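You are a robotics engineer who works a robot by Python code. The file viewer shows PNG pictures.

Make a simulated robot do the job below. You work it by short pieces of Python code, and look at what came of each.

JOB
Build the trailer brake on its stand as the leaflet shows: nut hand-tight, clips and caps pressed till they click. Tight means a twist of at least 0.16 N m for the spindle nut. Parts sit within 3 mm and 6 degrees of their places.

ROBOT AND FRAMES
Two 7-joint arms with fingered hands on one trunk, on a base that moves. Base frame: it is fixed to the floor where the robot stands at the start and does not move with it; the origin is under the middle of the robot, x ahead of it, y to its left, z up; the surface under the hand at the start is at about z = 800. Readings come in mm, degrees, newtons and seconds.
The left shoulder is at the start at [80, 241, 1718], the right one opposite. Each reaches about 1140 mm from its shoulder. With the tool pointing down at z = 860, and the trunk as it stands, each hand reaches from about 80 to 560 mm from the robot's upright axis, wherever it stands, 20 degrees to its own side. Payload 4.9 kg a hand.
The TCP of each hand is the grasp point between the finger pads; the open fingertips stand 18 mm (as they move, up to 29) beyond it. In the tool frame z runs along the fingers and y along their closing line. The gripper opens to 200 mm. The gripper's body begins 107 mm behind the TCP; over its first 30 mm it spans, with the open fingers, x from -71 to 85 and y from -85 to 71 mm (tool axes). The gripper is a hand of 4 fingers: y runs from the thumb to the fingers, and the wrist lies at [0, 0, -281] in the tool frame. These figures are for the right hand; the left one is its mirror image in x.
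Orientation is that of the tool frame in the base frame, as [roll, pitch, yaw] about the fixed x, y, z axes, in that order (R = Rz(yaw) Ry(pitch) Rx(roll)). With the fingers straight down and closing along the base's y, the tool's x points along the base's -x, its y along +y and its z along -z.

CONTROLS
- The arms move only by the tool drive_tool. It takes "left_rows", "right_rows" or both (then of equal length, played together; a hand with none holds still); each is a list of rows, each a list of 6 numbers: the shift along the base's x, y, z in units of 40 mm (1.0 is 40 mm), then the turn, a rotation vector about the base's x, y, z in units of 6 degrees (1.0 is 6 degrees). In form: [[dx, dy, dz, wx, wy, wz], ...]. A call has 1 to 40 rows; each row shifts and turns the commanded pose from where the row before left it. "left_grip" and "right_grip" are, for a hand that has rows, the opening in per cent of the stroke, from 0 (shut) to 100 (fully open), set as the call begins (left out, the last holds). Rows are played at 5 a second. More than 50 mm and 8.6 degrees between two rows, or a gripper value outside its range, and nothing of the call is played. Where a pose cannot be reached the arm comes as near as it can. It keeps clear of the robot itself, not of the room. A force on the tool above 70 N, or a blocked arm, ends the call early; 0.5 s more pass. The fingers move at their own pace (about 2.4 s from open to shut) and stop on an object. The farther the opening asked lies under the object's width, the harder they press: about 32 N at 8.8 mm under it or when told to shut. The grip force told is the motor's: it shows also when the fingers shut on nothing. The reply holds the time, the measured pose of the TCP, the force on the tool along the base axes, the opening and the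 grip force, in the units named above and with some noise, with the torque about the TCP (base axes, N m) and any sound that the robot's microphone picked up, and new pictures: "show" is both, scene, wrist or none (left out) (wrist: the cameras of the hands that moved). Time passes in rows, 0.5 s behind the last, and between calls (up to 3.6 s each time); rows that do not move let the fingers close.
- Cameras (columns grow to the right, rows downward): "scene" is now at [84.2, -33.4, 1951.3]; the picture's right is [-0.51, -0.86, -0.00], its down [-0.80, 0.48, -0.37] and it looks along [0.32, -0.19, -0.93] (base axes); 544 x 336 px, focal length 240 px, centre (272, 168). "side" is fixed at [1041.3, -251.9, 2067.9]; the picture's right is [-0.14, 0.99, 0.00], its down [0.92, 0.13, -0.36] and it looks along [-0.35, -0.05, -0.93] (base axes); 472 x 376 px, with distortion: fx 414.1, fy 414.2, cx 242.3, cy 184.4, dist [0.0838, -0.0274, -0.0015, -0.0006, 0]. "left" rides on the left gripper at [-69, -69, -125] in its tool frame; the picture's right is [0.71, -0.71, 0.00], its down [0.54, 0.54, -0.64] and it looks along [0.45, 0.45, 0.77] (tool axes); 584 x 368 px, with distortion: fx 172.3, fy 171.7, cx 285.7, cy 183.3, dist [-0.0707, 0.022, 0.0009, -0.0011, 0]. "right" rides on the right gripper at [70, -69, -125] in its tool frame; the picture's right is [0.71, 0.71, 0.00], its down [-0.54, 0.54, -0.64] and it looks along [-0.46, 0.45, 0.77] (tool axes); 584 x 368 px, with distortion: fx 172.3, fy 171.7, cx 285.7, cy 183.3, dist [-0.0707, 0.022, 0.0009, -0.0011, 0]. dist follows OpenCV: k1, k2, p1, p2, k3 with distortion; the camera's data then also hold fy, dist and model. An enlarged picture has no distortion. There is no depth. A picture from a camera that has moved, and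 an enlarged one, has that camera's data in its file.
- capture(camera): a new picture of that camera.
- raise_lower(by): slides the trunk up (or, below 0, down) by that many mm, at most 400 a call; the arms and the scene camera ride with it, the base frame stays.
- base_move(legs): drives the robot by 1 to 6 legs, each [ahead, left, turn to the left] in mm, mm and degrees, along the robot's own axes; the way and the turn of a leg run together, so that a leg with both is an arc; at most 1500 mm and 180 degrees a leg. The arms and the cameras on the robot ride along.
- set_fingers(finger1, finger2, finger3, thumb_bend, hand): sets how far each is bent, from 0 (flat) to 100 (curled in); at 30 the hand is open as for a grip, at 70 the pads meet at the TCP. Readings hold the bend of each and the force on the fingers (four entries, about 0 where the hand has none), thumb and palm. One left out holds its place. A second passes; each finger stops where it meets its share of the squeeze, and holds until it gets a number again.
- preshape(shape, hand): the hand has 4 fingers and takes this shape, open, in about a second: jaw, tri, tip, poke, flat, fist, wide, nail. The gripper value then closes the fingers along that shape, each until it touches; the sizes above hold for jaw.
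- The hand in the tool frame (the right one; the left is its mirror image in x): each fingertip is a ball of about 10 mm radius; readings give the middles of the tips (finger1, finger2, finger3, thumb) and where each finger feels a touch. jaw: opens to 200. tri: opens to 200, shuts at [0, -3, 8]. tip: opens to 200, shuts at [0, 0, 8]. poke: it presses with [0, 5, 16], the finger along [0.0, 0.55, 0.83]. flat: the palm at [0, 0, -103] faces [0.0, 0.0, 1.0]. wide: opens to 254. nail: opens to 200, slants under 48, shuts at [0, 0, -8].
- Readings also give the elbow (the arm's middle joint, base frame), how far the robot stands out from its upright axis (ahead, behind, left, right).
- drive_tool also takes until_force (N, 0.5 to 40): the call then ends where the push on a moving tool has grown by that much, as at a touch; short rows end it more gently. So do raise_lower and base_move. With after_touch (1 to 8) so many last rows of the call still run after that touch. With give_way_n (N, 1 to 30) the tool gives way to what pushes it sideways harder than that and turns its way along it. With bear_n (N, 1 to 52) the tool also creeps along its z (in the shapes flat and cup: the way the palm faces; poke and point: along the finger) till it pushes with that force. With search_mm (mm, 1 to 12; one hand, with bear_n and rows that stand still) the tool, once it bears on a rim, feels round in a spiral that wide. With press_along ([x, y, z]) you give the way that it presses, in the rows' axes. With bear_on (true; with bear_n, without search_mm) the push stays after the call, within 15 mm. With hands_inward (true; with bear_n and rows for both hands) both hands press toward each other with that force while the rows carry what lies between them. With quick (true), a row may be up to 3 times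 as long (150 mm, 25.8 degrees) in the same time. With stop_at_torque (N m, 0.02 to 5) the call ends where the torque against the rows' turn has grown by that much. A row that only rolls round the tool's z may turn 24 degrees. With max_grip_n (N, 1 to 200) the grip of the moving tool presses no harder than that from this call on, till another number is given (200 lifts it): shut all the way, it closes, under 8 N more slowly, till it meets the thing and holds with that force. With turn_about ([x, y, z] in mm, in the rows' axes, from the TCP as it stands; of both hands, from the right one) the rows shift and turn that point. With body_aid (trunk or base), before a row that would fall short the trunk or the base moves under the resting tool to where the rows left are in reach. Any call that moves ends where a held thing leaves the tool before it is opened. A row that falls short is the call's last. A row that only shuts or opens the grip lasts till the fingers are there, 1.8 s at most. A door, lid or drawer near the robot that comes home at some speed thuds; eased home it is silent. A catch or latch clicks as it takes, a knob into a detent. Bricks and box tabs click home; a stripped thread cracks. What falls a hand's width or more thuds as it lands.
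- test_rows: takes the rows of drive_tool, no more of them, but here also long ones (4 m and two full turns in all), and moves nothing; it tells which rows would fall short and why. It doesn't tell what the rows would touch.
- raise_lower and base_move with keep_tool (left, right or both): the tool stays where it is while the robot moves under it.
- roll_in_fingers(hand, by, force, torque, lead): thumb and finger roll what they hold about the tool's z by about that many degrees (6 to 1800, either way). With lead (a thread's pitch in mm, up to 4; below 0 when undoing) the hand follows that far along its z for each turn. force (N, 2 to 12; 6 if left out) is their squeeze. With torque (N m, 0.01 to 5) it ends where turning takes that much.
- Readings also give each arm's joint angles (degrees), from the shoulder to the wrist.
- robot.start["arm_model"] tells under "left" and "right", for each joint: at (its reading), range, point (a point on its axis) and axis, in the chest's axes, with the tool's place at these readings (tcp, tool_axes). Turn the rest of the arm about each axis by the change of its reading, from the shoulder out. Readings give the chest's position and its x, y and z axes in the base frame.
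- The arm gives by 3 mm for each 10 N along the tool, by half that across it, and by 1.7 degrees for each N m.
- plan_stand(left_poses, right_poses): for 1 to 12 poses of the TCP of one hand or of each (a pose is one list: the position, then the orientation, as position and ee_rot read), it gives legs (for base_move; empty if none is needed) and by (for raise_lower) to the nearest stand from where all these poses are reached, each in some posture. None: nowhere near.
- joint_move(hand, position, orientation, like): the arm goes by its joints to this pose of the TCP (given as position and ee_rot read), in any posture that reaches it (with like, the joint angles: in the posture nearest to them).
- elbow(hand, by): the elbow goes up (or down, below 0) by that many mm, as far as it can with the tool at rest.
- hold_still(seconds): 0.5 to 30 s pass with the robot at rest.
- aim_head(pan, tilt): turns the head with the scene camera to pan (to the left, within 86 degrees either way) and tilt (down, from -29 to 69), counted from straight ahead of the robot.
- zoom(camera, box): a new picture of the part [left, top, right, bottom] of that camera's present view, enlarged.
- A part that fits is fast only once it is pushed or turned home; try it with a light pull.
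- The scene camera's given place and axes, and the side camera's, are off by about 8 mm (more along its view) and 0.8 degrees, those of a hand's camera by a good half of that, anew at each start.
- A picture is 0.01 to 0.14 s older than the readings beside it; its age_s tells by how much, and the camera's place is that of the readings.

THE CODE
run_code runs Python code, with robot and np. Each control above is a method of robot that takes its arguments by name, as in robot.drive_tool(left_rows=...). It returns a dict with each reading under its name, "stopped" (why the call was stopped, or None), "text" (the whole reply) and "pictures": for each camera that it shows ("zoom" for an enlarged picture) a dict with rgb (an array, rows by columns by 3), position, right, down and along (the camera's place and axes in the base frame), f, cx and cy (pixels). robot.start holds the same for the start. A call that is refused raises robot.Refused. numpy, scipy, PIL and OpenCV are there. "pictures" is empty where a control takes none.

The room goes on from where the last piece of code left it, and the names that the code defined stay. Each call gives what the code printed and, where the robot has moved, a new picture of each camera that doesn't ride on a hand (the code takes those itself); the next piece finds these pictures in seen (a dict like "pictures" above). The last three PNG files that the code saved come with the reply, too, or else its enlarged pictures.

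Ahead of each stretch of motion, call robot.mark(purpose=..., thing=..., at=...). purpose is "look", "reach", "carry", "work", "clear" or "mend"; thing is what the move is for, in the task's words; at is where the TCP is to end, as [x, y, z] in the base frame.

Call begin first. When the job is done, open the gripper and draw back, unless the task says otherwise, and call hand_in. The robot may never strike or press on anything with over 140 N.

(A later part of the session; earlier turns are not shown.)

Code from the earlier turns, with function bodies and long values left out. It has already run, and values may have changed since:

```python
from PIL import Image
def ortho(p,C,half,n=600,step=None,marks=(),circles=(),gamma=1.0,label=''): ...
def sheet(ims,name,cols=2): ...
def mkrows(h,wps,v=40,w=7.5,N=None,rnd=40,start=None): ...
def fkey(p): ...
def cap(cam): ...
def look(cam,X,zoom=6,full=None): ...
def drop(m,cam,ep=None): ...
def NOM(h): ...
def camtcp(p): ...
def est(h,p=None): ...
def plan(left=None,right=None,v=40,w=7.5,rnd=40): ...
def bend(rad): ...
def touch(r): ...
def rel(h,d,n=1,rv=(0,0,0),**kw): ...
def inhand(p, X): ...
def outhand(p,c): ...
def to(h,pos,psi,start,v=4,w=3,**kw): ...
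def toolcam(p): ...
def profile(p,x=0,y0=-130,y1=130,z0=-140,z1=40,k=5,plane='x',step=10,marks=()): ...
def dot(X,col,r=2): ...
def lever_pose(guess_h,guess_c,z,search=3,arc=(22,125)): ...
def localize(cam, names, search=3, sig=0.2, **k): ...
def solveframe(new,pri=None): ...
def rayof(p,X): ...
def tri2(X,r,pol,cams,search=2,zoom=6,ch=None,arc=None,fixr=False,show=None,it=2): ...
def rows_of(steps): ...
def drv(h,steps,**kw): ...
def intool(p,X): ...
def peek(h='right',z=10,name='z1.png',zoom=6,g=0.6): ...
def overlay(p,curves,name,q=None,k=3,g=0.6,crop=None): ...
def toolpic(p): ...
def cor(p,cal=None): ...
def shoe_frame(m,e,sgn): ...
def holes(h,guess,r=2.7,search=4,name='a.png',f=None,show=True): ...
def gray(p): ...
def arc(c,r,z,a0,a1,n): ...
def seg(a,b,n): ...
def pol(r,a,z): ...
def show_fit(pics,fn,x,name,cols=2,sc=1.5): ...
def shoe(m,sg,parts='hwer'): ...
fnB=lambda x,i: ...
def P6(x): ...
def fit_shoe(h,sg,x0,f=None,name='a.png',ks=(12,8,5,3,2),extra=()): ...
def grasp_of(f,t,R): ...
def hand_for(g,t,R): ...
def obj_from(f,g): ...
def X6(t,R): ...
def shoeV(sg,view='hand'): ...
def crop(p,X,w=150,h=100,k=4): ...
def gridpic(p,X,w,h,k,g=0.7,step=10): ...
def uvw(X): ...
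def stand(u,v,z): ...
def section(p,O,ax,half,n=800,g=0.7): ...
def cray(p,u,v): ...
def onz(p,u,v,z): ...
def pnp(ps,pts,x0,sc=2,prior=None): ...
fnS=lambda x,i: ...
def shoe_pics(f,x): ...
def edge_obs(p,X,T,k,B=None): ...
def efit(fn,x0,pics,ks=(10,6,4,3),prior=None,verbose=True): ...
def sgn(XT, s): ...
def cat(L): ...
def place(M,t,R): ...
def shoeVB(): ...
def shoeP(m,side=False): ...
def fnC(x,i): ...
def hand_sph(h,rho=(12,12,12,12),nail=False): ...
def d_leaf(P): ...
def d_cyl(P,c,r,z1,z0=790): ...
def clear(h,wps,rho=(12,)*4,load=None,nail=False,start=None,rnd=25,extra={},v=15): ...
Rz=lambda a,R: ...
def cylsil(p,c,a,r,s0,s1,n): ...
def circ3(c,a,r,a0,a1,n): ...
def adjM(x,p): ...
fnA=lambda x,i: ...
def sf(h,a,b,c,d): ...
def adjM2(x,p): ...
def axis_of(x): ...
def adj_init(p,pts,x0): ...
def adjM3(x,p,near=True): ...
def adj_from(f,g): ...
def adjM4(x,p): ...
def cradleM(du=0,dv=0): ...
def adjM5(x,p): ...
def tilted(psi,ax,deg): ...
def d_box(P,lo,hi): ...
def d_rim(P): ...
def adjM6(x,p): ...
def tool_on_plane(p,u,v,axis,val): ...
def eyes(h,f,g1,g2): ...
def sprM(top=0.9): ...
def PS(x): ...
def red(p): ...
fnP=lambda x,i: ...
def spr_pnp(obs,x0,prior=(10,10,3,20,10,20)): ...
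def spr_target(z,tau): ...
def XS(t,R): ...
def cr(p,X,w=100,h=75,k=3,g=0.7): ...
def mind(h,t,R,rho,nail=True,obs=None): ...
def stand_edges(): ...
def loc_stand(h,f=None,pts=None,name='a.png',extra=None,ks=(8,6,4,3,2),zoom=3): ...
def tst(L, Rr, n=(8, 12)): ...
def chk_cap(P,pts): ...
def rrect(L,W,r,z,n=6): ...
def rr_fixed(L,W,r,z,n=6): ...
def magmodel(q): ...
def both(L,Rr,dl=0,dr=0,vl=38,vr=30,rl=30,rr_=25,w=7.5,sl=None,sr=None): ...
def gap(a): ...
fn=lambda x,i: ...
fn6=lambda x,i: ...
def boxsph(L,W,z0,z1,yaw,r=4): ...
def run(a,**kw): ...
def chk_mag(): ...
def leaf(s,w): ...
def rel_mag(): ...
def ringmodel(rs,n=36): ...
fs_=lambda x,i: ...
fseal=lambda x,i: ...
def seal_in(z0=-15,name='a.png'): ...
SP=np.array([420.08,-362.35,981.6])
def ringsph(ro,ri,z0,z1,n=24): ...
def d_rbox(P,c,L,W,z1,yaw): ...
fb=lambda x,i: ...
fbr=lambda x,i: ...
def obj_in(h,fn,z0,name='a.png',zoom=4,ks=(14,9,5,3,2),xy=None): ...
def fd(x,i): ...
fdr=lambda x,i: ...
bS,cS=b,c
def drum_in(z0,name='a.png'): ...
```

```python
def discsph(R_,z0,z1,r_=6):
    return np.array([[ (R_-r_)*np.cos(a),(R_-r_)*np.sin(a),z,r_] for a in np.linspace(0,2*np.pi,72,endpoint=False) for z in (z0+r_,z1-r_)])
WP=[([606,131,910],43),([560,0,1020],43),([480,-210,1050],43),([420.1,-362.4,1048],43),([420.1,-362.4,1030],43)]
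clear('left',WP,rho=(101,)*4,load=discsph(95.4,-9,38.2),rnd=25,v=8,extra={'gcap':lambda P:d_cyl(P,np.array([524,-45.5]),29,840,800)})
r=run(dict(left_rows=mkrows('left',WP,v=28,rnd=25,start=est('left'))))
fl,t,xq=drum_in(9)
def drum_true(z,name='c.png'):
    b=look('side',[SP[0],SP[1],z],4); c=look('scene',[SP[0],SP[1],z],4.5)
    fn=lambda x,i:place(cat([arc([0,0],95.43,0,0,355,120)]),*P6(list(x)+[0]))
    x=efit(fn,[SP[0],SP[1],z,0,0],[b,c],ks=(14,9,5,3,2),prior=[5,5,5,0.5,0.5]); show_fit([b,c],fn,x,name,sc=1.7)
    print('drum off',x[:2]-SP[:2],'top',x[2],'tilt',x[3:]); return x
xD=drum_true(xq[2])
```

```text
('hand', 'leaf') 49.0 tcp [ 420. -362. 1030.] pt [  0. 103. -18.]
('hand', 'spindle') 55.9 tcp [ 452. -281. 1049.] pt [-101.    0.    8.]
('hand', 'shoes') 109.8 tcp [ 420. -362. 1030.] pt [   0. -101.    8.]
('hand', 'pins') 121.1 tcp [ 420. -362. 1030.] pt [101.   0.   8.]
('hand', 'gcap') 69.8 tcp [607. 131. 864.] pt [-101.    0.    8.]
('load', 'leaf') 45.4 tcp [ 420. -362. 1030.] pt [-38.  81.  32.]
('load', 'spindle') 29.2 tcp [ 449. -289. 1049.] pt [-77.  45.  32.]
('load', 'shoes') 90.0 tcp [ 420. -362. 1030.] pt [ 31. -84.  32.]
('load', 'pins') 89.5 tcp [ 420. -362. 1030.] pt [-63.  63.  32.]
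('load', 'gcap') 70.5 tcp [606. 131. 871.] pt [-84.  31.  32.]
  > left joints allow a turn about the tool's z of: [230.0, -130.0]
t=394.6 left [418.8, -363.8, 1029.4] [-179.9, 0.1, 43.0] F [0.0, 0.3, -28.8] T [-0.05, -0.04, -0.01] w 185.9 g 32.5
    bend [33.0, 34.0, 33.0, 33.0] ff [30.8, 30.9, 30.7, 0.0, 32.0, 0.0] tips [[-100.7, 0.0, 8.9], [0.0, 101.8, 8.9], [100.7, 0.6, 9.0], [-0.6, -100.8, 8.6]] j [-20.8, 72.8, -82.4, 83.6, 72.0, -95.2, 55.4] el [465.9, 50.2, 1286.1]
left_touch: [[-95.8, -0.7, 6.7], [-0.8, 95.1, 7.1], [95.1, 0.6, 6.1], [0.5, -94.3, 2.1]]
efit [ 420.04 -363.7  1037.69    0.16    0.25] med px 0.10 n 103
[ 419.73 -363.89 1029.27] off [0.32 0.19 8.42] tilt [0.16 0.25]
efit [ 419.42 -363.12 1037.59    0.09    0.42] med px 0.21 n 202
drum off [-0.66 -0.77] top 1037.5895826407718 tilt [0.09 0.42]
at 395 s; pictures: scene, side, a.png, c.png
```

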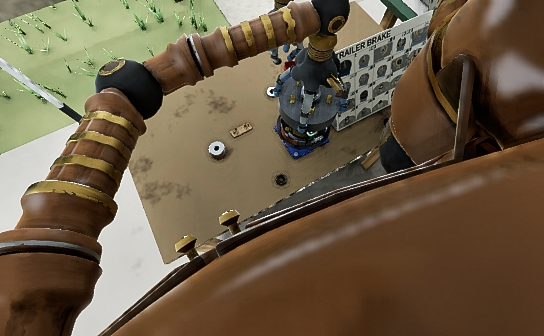

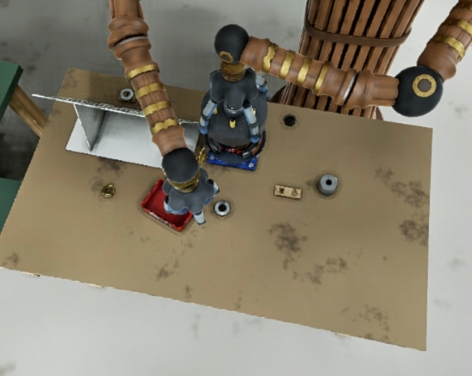

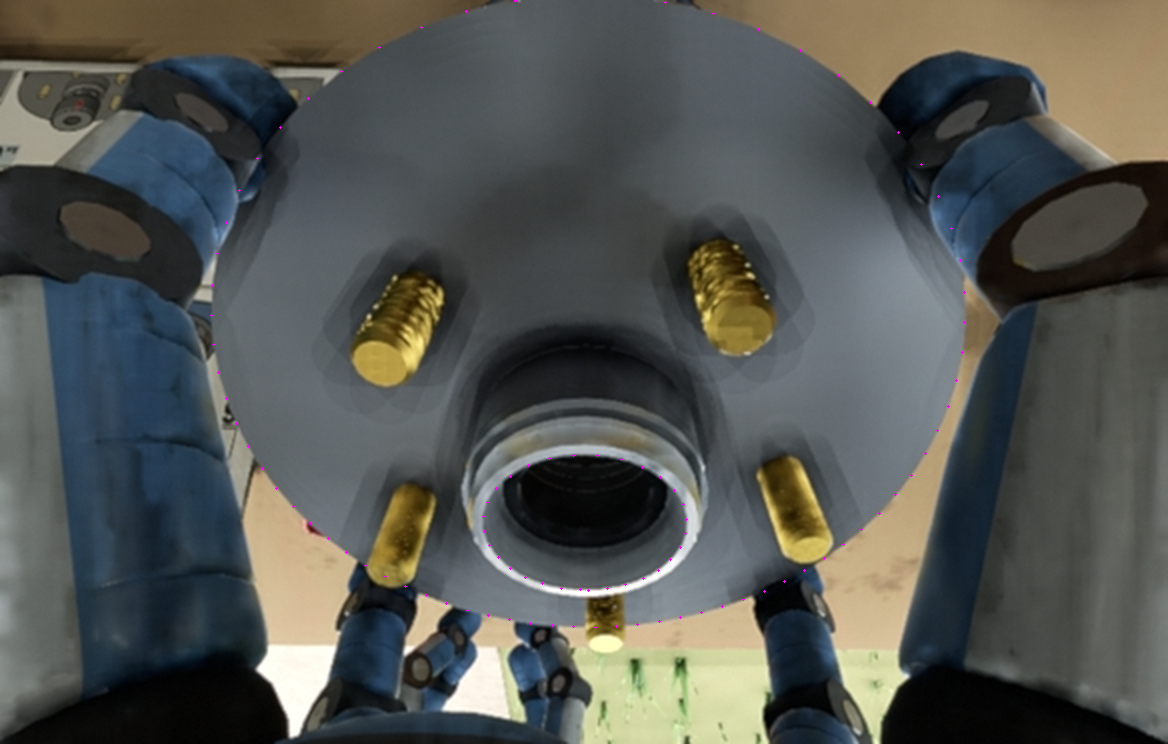

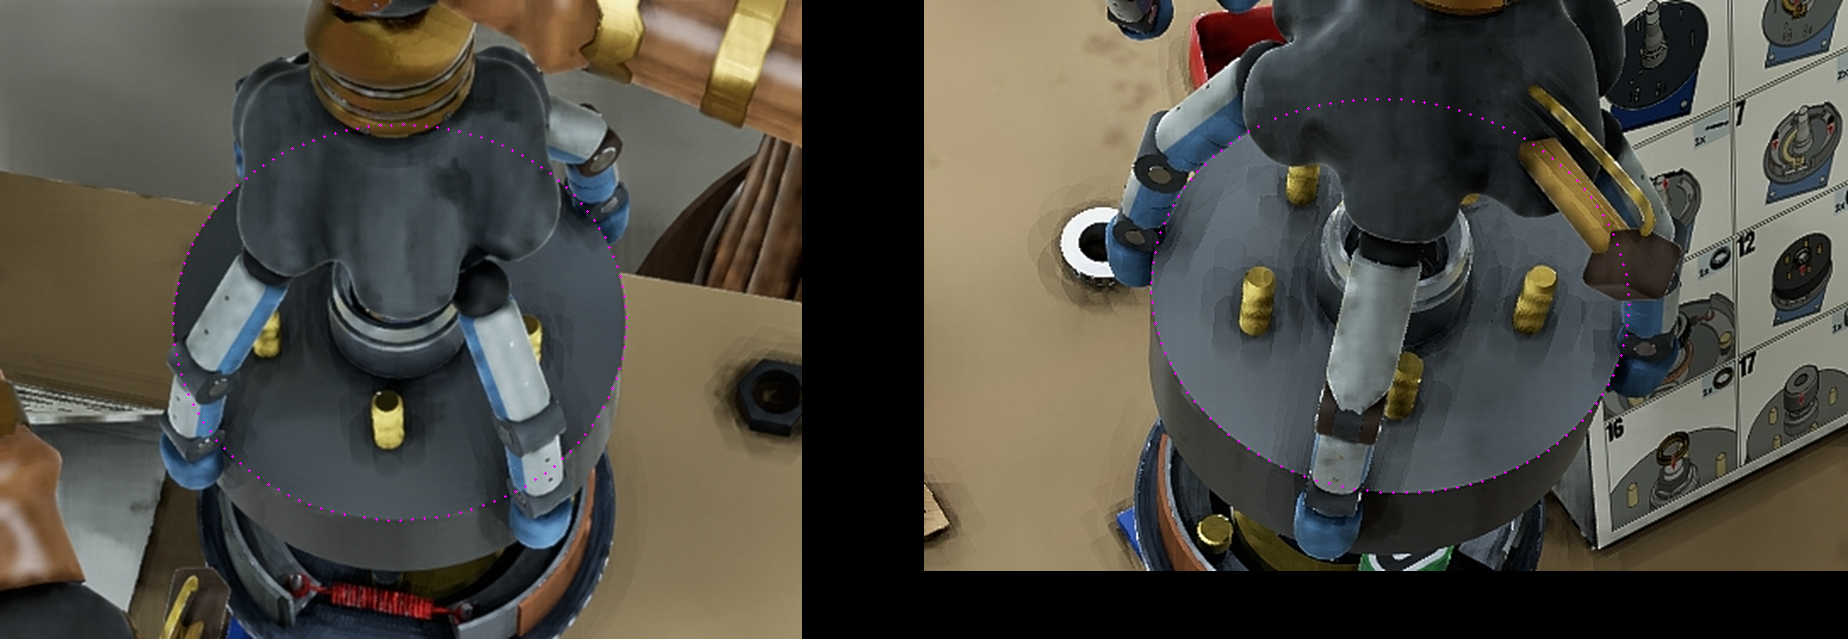

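```python
r=drv('left',[[0.4,0.4,-5],[0.3,0.4,-11],[0,0,-17],[0,0,-19],[0,0,-16],[0,0,-10],[0,0,-4]])
fl,t,xq=drum_in(8.5)
xD=drum_true(xq[2])
```

```text
> left joints allow a turn about the tool's z of: [220.0, -140.0]
t=396.9 left [421.2, -363.8, 947.1] [-179.9, 0.1, 43.0] F [1.2, 0.5, -28.5] T [-0.02, 0.0, 0.0] w 185.9 g 32.0
    bend [33.0, 34.0, 33.0, 33.0] ff [30.6, 30.8, 30.7, 0.0, 31.4, 0.1] tips [[-100.7, 0.0, 8.9], [0.0, 101.8, 8.9], [100.7, 0.6, 9.0], [-0.6, -100.8, 8.6]] j [-21.2, 67.9, -86.1, 79.5, 67.5, -89.5, 53.1] el [450.0, 54.2, 1247.4]
left_touch: [[-95.2, -0.1, 6.9], [-0.8, 94.7, 7.2], [95.8, 0.8, 7.7], [1.5, -94.9, 1.7]]
efit [ 420.32 -363.06  954.31    0.22    0.44] med px 0.11 n 103
[ 419.97 -363.27  945.98] off [0.35 0.21 8.33] tilt [0.22 0.44]
efit [ 420.75 -362.61  954.81    0.26   -0.3 ] med px 0.25 n 222
drum off [ 0.67 -0.26] top 954.8143592492848 tilt [ 0.26 -0.3 ]
at 397 s; pictures: scene, side, a.png, c.png
```

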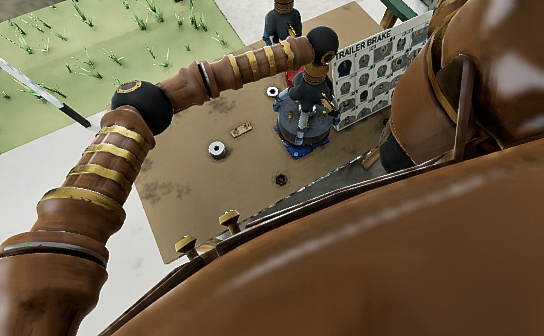

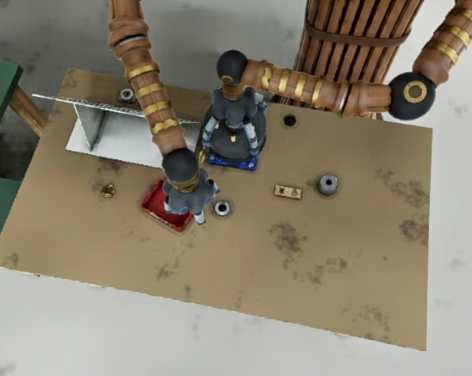

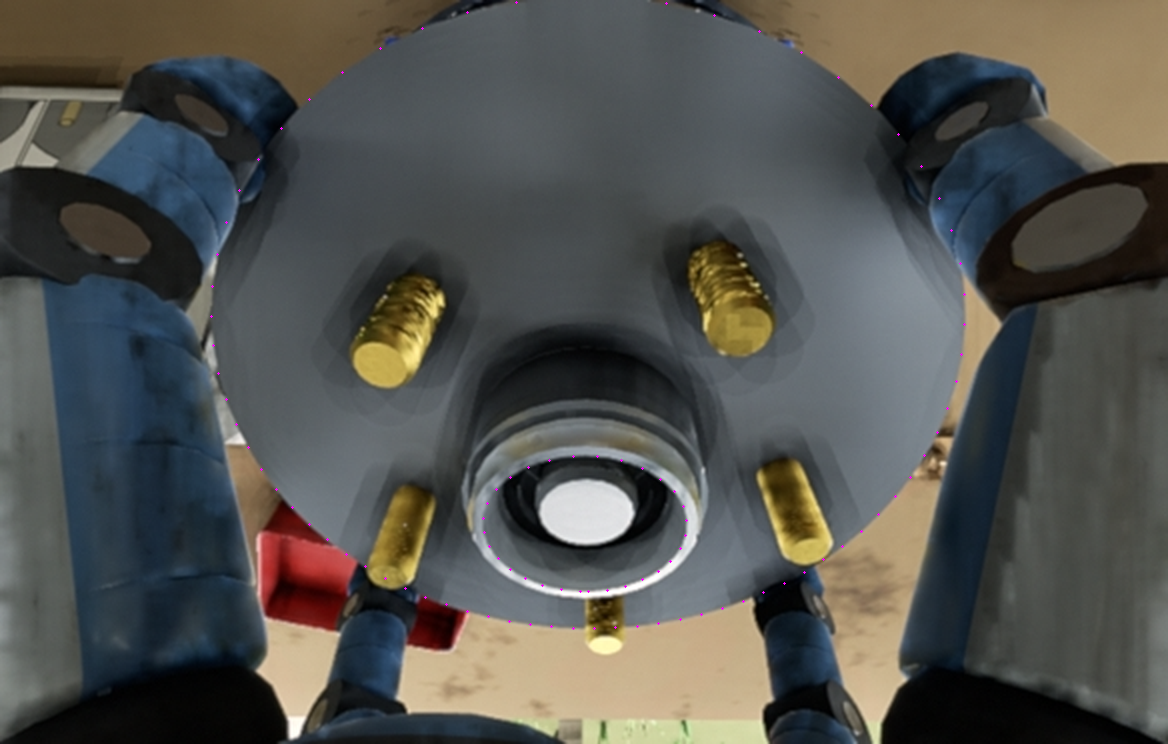

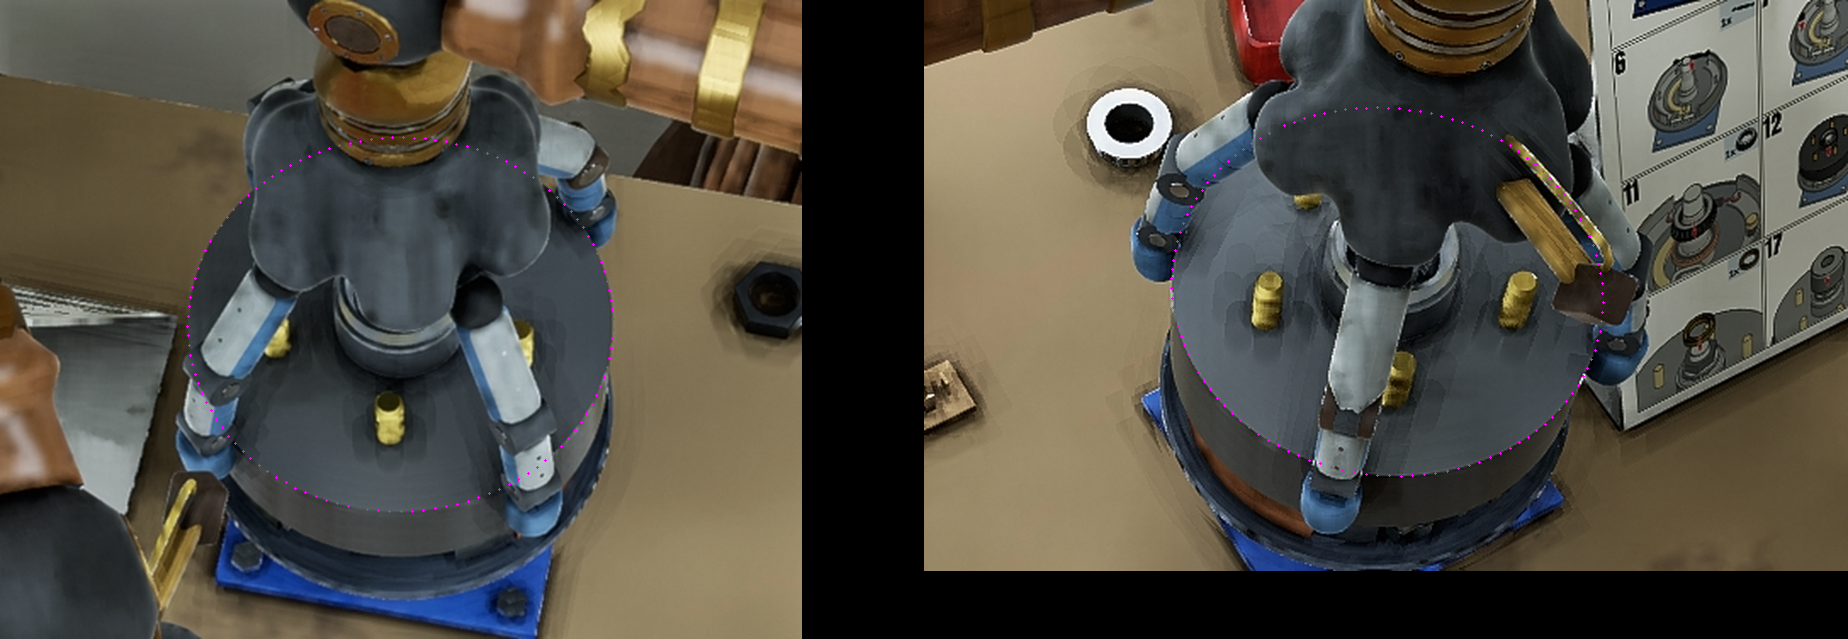

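```python
r=drv('left',[[-0.3,0.1,-2],[-0.2,0.1,-2]]+[[0,0,-2]]*3+[[0,0,-3.5]]*6+[[0,0,-2.5]]*4,until_force=14)
fl,t,xq=drum_in(8.5)
xD=drum_true(xq[2])
```

```text
> left joints allow a turn about the tool's z of: [220.0, -150.0]
t=400.6 left [419.4, -363.3, 912.5] [179.8, 0.1, 43.0] F [1.5, -3.3, -15.2] T [-0.09, -0.08, 0.01] w 185.6 g 31.6
    bend [33.0, 33.0, 33.0, 33.0] ff [30.0, 31.9, 29.8, 0.0, 30.7, 0.0] tips [[-101.3, 0.9, 8.7], [0.0, 101.8, 8.9], [100.7, 0.6, 9.0], [-0.6, -100.8, 8.6]] j [-21.4, 65.8, -87.6, 77.9, 65.5, -86.9, 52.4] el [444.0, 55.1, 1231.8]
left_touch: [[-94.0, 0.2, 6.5], [-0.1, 95.1, 6.9], [95.3, 1.4, 8.4], [1.6, -95.4, 2.5]]
efit [ 420.3  -362.16  920.58   -0.12    0.08] med px 0.18 n 99
[ 419.81 -362.2   911.93] off [0.49 0.05 8.65] tilt [-0.12  0.08]
efit [ 419.89 -361.26  921.11   -0.02   -0.48] med px 0.25 n 224
drum off [-0.19  1.09] top 921.1146727361674 tilt [-0.02 -0.48]
at 401 s; pictures: scene, side, a.png, c.png
```

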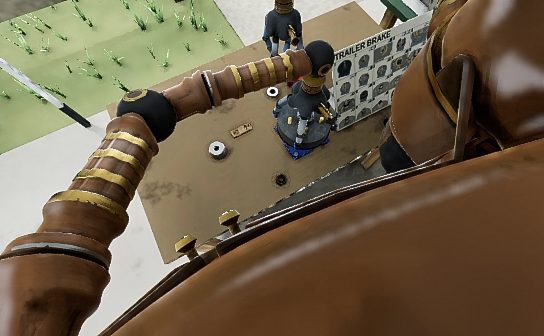

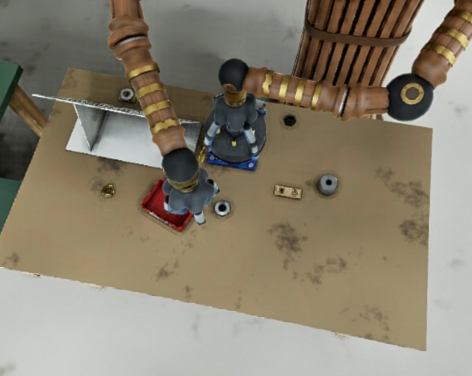

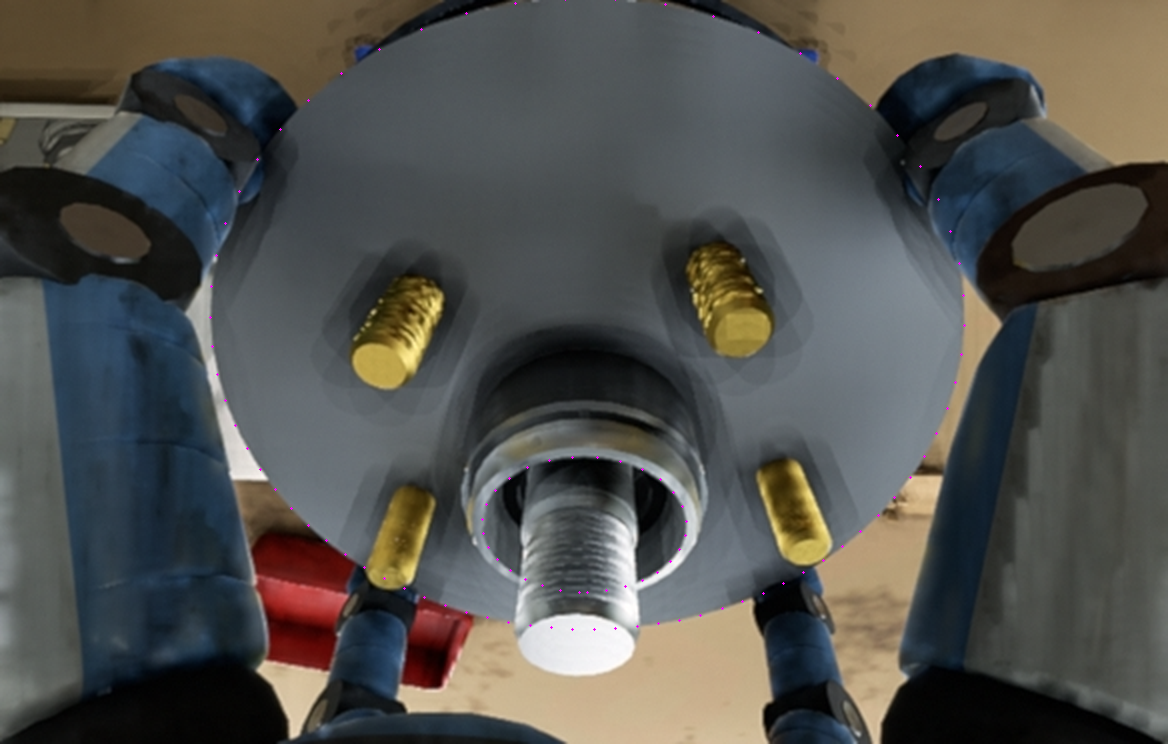

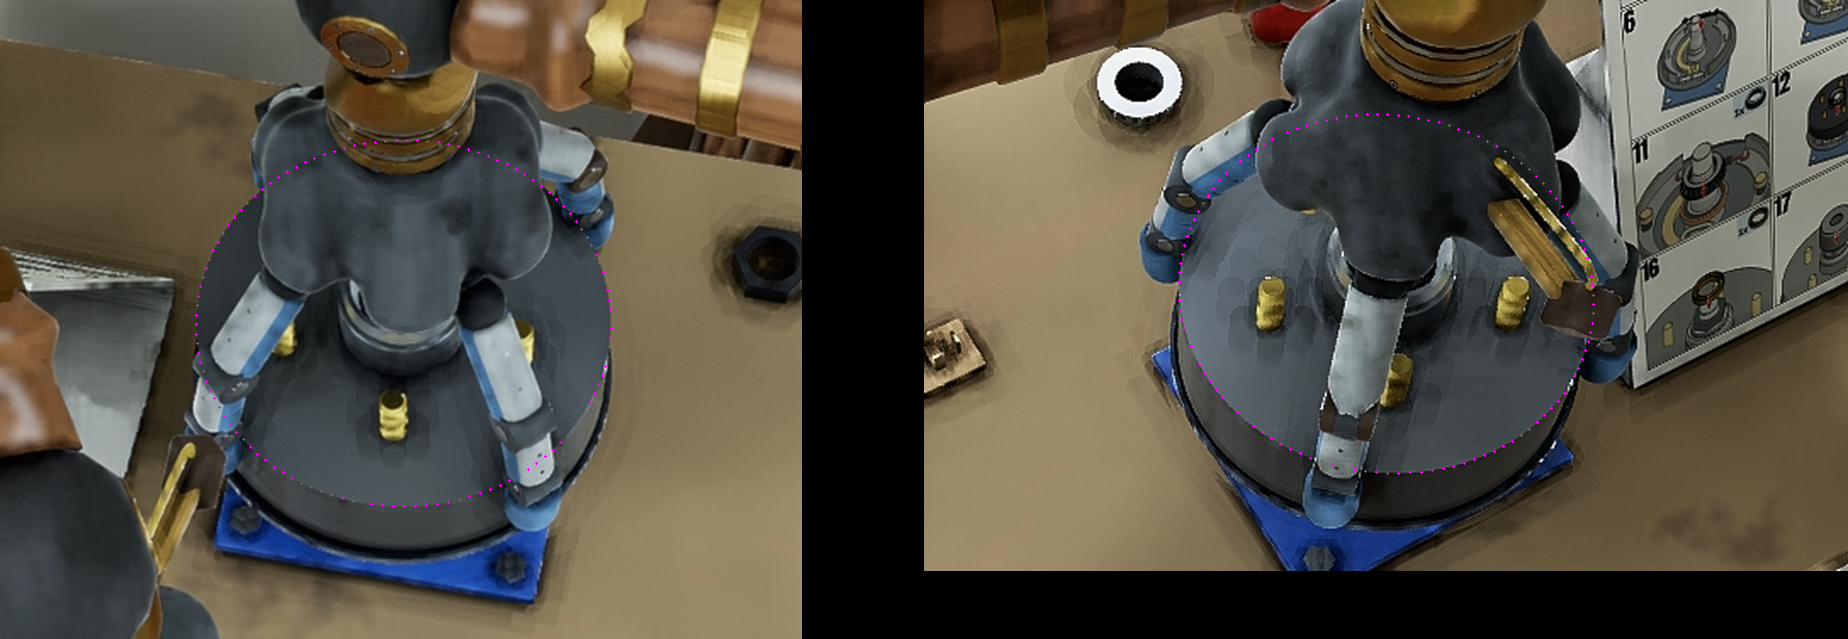

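```python
r=drv('left',[[0.2,-0.5,-1.3],[0.1,-0.4,-1.5],[0,0,-1.5],[0,0,-1.0],[0,0,0],[0,0,0],[0,0,0]])
print(r['left_mean force'])
fl,t,xq=drum_in(8.5)
xD=drum_true(xq[2])
```

```text
> left joints allow a turn about the tool's z of: [220.0, -150.0]
t=402.7 left [419.3, -362.8, 911.2] [179.7, 0.1, 43.0] F [-0.4, 4.9, -1.8] T [-0.12, -0.12, 0.01] w 185.6 g 31.7
    bend [34.0, 34.0, 33.0, 33.0] ff [28.1, 28.0, 30.5, 0.1, 31.9, 0.0] tips [[-101.2, 0.3, 8.7], [0.0, 101.8, 8.9], [101.4, 0.1, 9.4], [-0.5, -102.6, 8.5]] j [-21.6, 65.9, -87.5, 77.5, 65.6, -86.8, 52.2] el [444.0, 52.4, 1231.7]
left_touch: [[-95.6, -1.3, 6.8], [0.5, 94.8, 7.3], [95.2, 1.3, 7.0], [0.8, -95.0, 0.6]]
[-0.8, 5.01, -1.28]
efit [ 419.76 -362.02  919.55   -0.07    0.07] med px 0.23 n 97
[ 419.51 -362.65  910.6 ] off [0.25 0.63 8.95] tilt [-0.07  0.07]
efit [ 419.54 -361.51  920.55    0.01   -0.17] med px 0.26 n 221
drum off [-0.54  0.84] top 920.5492027990862 tilt [ 0.01 -0.17]
at 403 s; pictures: scene, side, a.png, c.png
```

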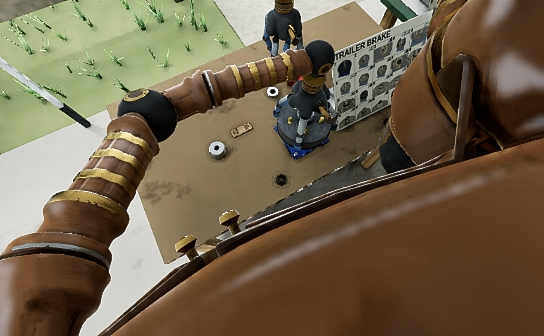

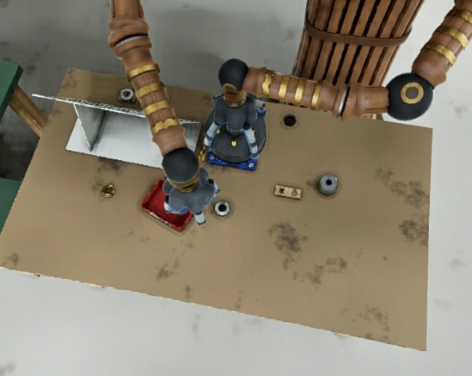

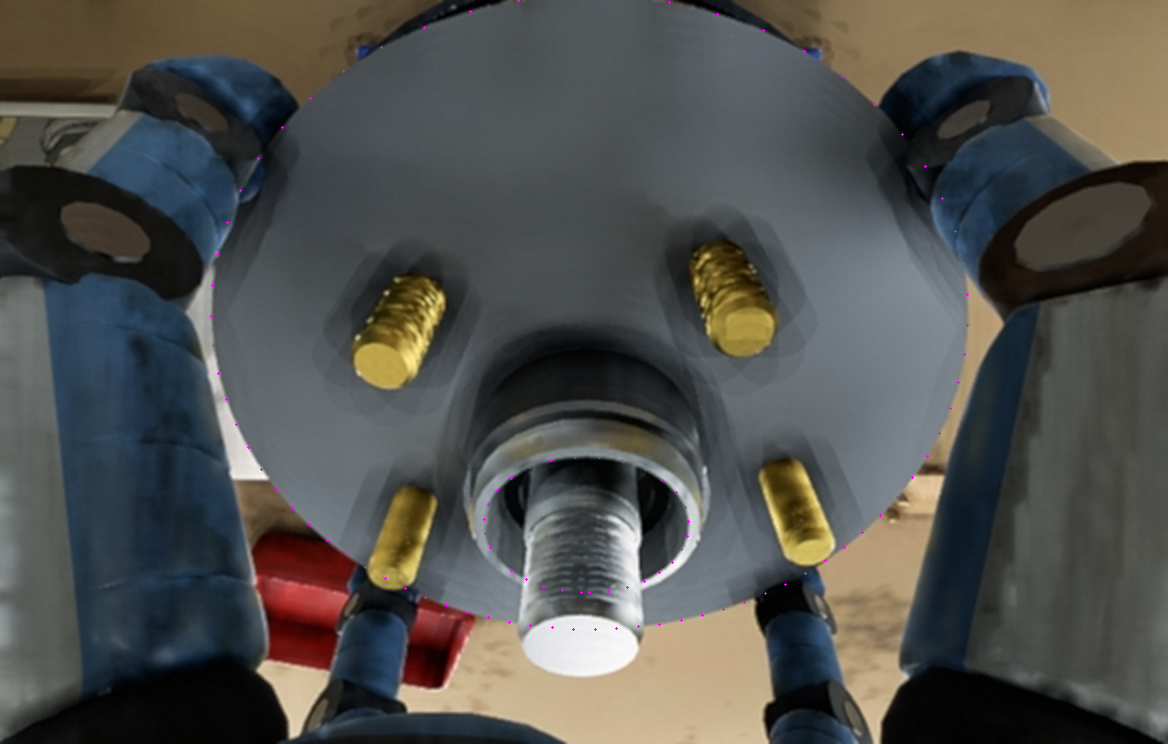

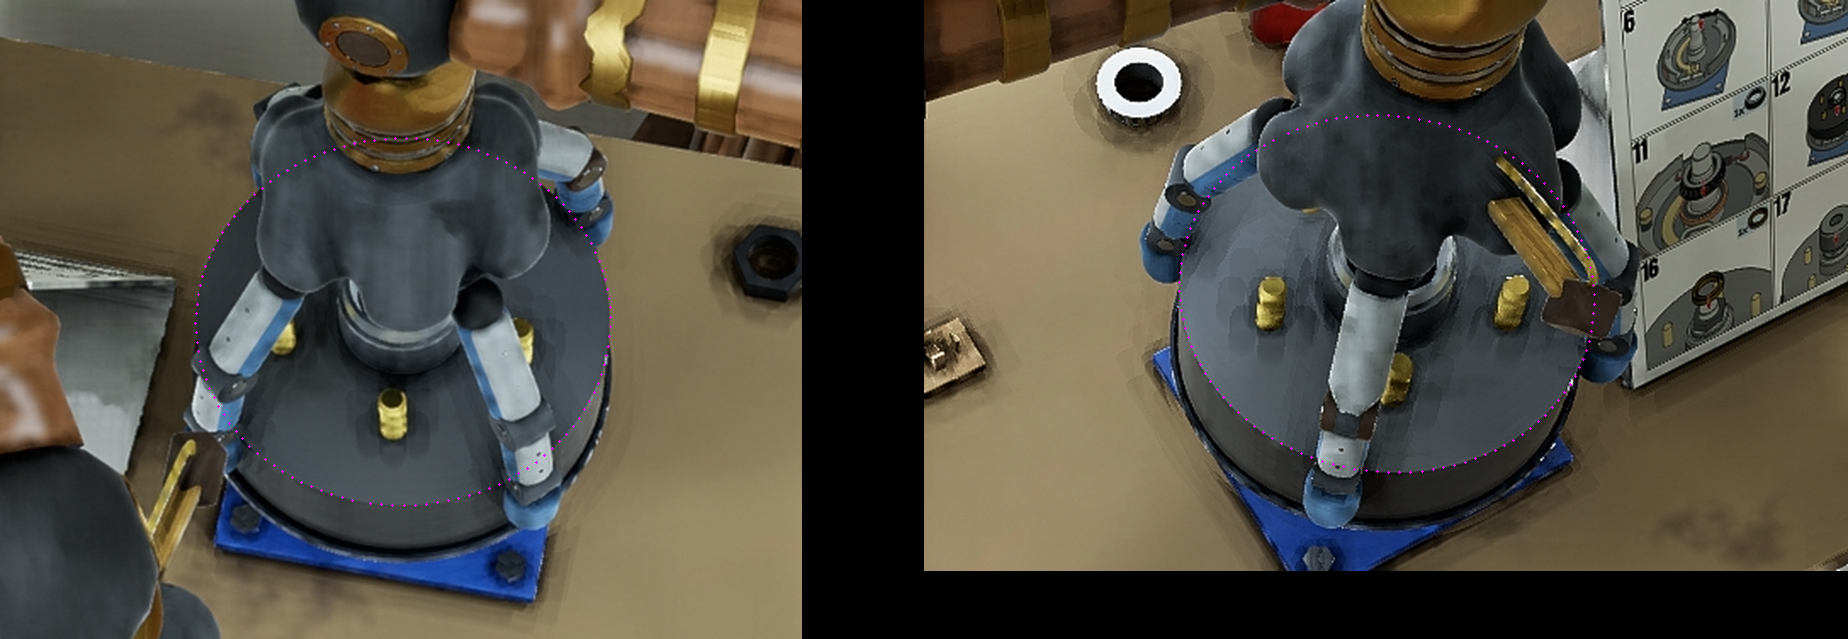

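```python
r=drv('left',[[0.2,0.2,3.5],[0.2,0.15,3.5],[0,0,0],[0,0,-3.5],[0,0,-3.5],[0,0,0],[0,0,0],[0,0,0]])
print(r['left_mean force'])
fl,t,xq=drum_in(8.5)
xD=drum_true(xq[2])
ps=look('left',[420,-362,965],6,fl); T=np.array([xq[0],xq[1],xq[2]+33])
xs_=efit(lambda x,i:sgn(arc(x[:2],11.7,T[2]+28.1,0,350,36),-1),[420,-362.5],[ps],ks=(10,6,3,2)); print('spindle top in cam frame',xs_,'drum - spindle',xq[:2]-xs_)
```

```text
> left joints allow a turn about the tool's z of: [220.0, -150.0]
t=405.1 left [419.5, -362.7, 911.2] [179.7, 0.1, 43.1] F [-2.7, 4.7, 1.3] T [-0.09, -0.11, 0.04] w 185.6 g 32.0
    bend [33.0, 34.0, 33.0, 33.0] ff [29.1, 27.8, 29.3, 0.1, 31.5, 0.0] tips [[-101.2, 0.3, 8.7], [0.0, 101.8, 8.9], [100.7, 1.5, 9.0], [-0.5, -102.6, 8.5]] j [-21.6, 65.8, -87.6, 77.4, 65.6, -86.8, 52.1] el [446.8, 54.6, 1229.3]
left_touch: [[-95.3, -0.7, 6.3], [-1.5, 94.4, 7.7], [94.5, 1.2, 7.6], [1.0, -95.3, 1.2]]
[-1.98, 4.42, 0.58]
efit [ 419.88 -362.11  919.57   -0.07    0.06] med px 0.21 n 97
[ 419.7  -362.54  910.59] off [0.17 0.43 8.98] tilt [-0.07  0.06]
efit [ 419.83 -361.61  920.8    -0.01   -0.32] med px 0.22 n 222
drum off [-0.25  0.74] top 920.8022167904599 tilt [-0.01 -0.32]
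efit [ 421.   -362.07] med px 0.69 n 18
spindle top in cam frame [ 421.   -362.07] drum - spindle [-1.13 -0.03]
at 405 s; pictures: scene, side, a.png, c.png
```

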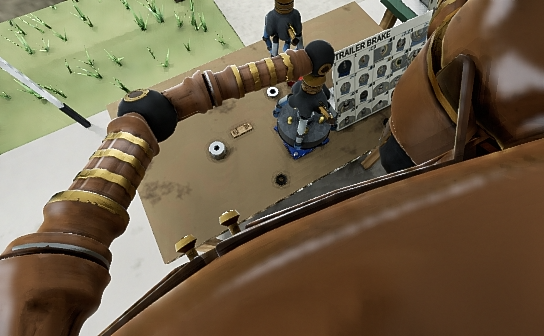

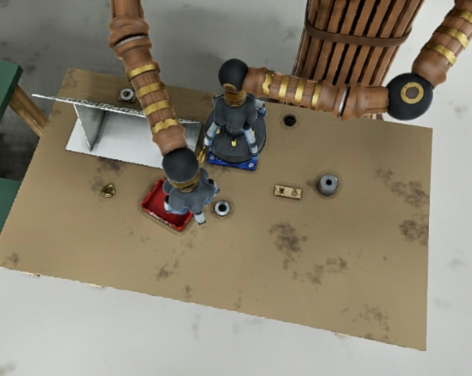

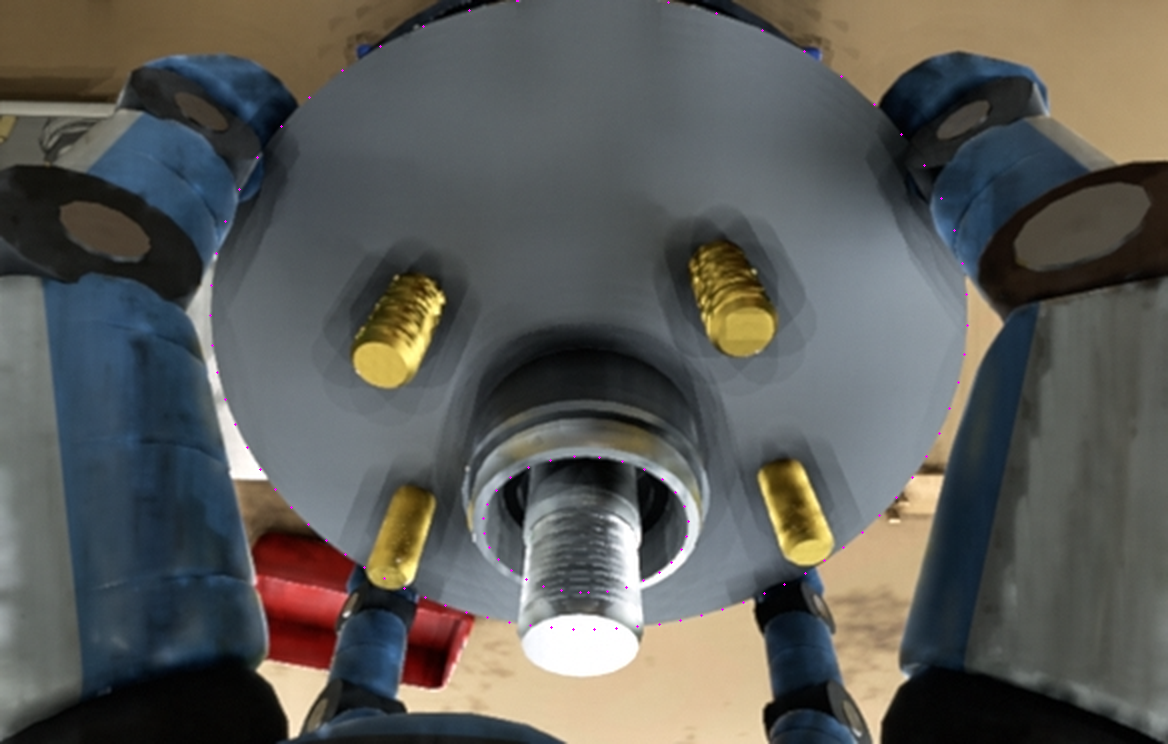

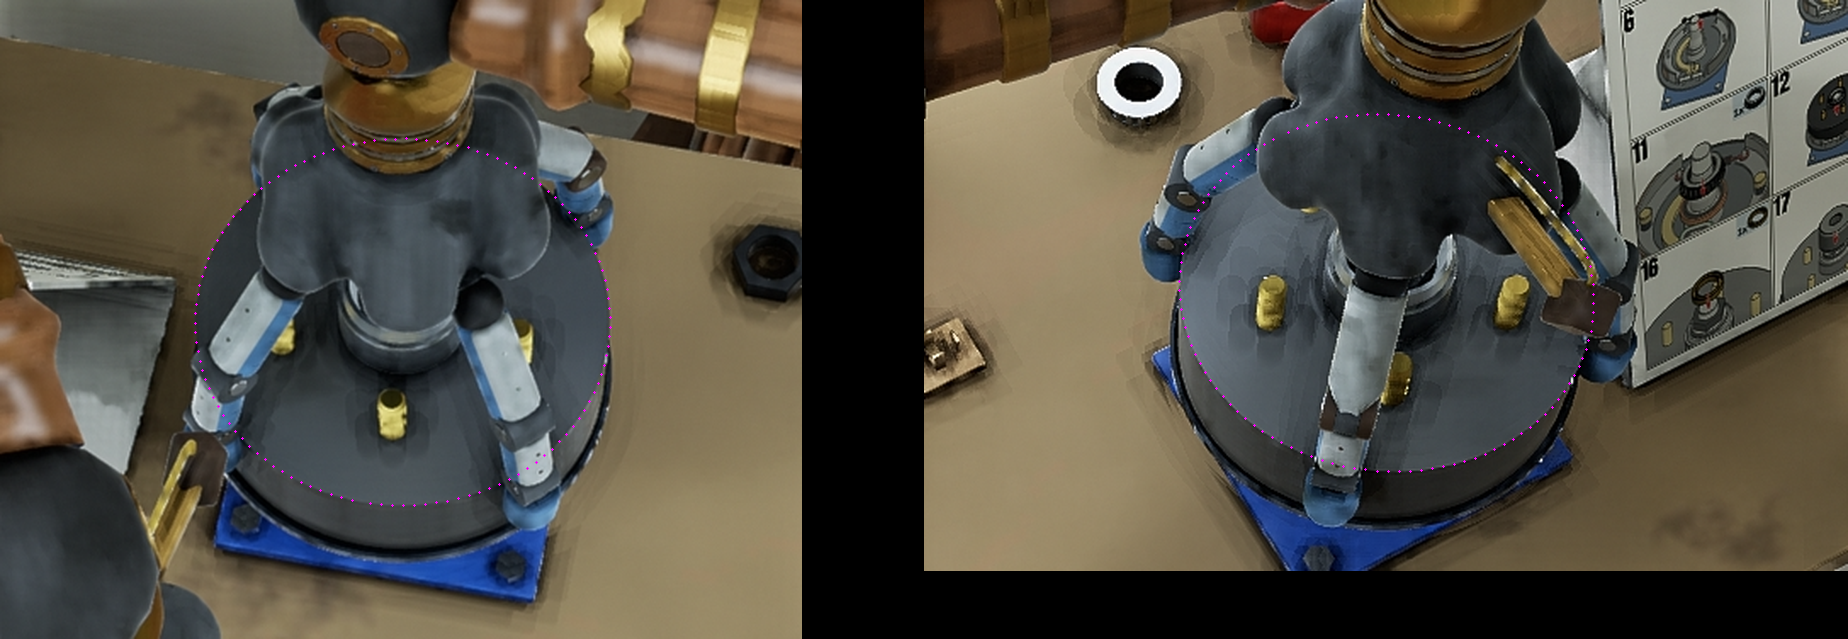

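```python
robot.mark(purpose='clear',thing='brake drum',at=[419.6,-362.6,1010])
r=drv('left',[[0,0,0]],left_grip=100)
xD=drum_true(920.6)
NT=np.array([300,-191,812.7])
b=look('side',NT,6); c=look('scene',NT,6)
def hexmodel(af,z=0,n=5):
    Rr=af/np.sqrt(3); V=[[Rr*np.cos(a),Rr*np.sin(a),z] for a in np.radians(np.arange(30,400,60))]
    return [seg(V[k],V[k+1],n) for k in range(6)]
sheet([ortho(b,NT,30,600),ortho(c,NT,30,600),cr(b,NT,75,75,4),cr(c,NT,75,75,4)],'a.png')
OB=np.array([650.5,-369.1,813.8])
ob1=look('side',OB,6); ob2=look('scene',OB,6); fr=cap('right'); ob3=look('right',OB,6,fr)
xo=efit(fb,[650.5,-369.1,813.8,23.3,13.5],[ob1,ob2],ks=(8,5,3,2),prior=[5,5,5,3,3])
sheet([Image.fromarray(p_['rgb']) for p_ in (ob2,ob3)],'b.png')
```

```text
> left joints allow a turn about the tool's z of: [220.0, -150.0]
t=407.3 left [420.6, -363.3, 912.9] [179.8, 0.1, 43.0] F [0.4, -0.4, -0.3] T [0.03, 0.01, -0.03] w 199.4 g 0.0
    bend [30.0, 30.0, 30.0, 30.0] ff [0.0, 0.0, 0.0, 0.0, 0.1, 0.0] tips [[-110.1, 0.3, 8.5], [-0.1, 109.7, 9.8], [108.9, -0.2, 8.1], [0.4, -109.2, 8.1]] j [-21.6, 65.8, -87.3, 77.5, 65.5, -87.0, 52.1] el [445.9, 52.2, 1229.6]
efit [ 420.25 -361.63  920.95   -0.     -0.22] med px 0.22 n 226
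drum off [0.17 0.72] top 920.9494594216325 tilt [-0.   -0.22]
efit [ 650.51 -369.12  813.69   23.45   13.66] med px 0.11 n 149
at 407 s; pictures: scene, side, c.png, a.png, b.png
```

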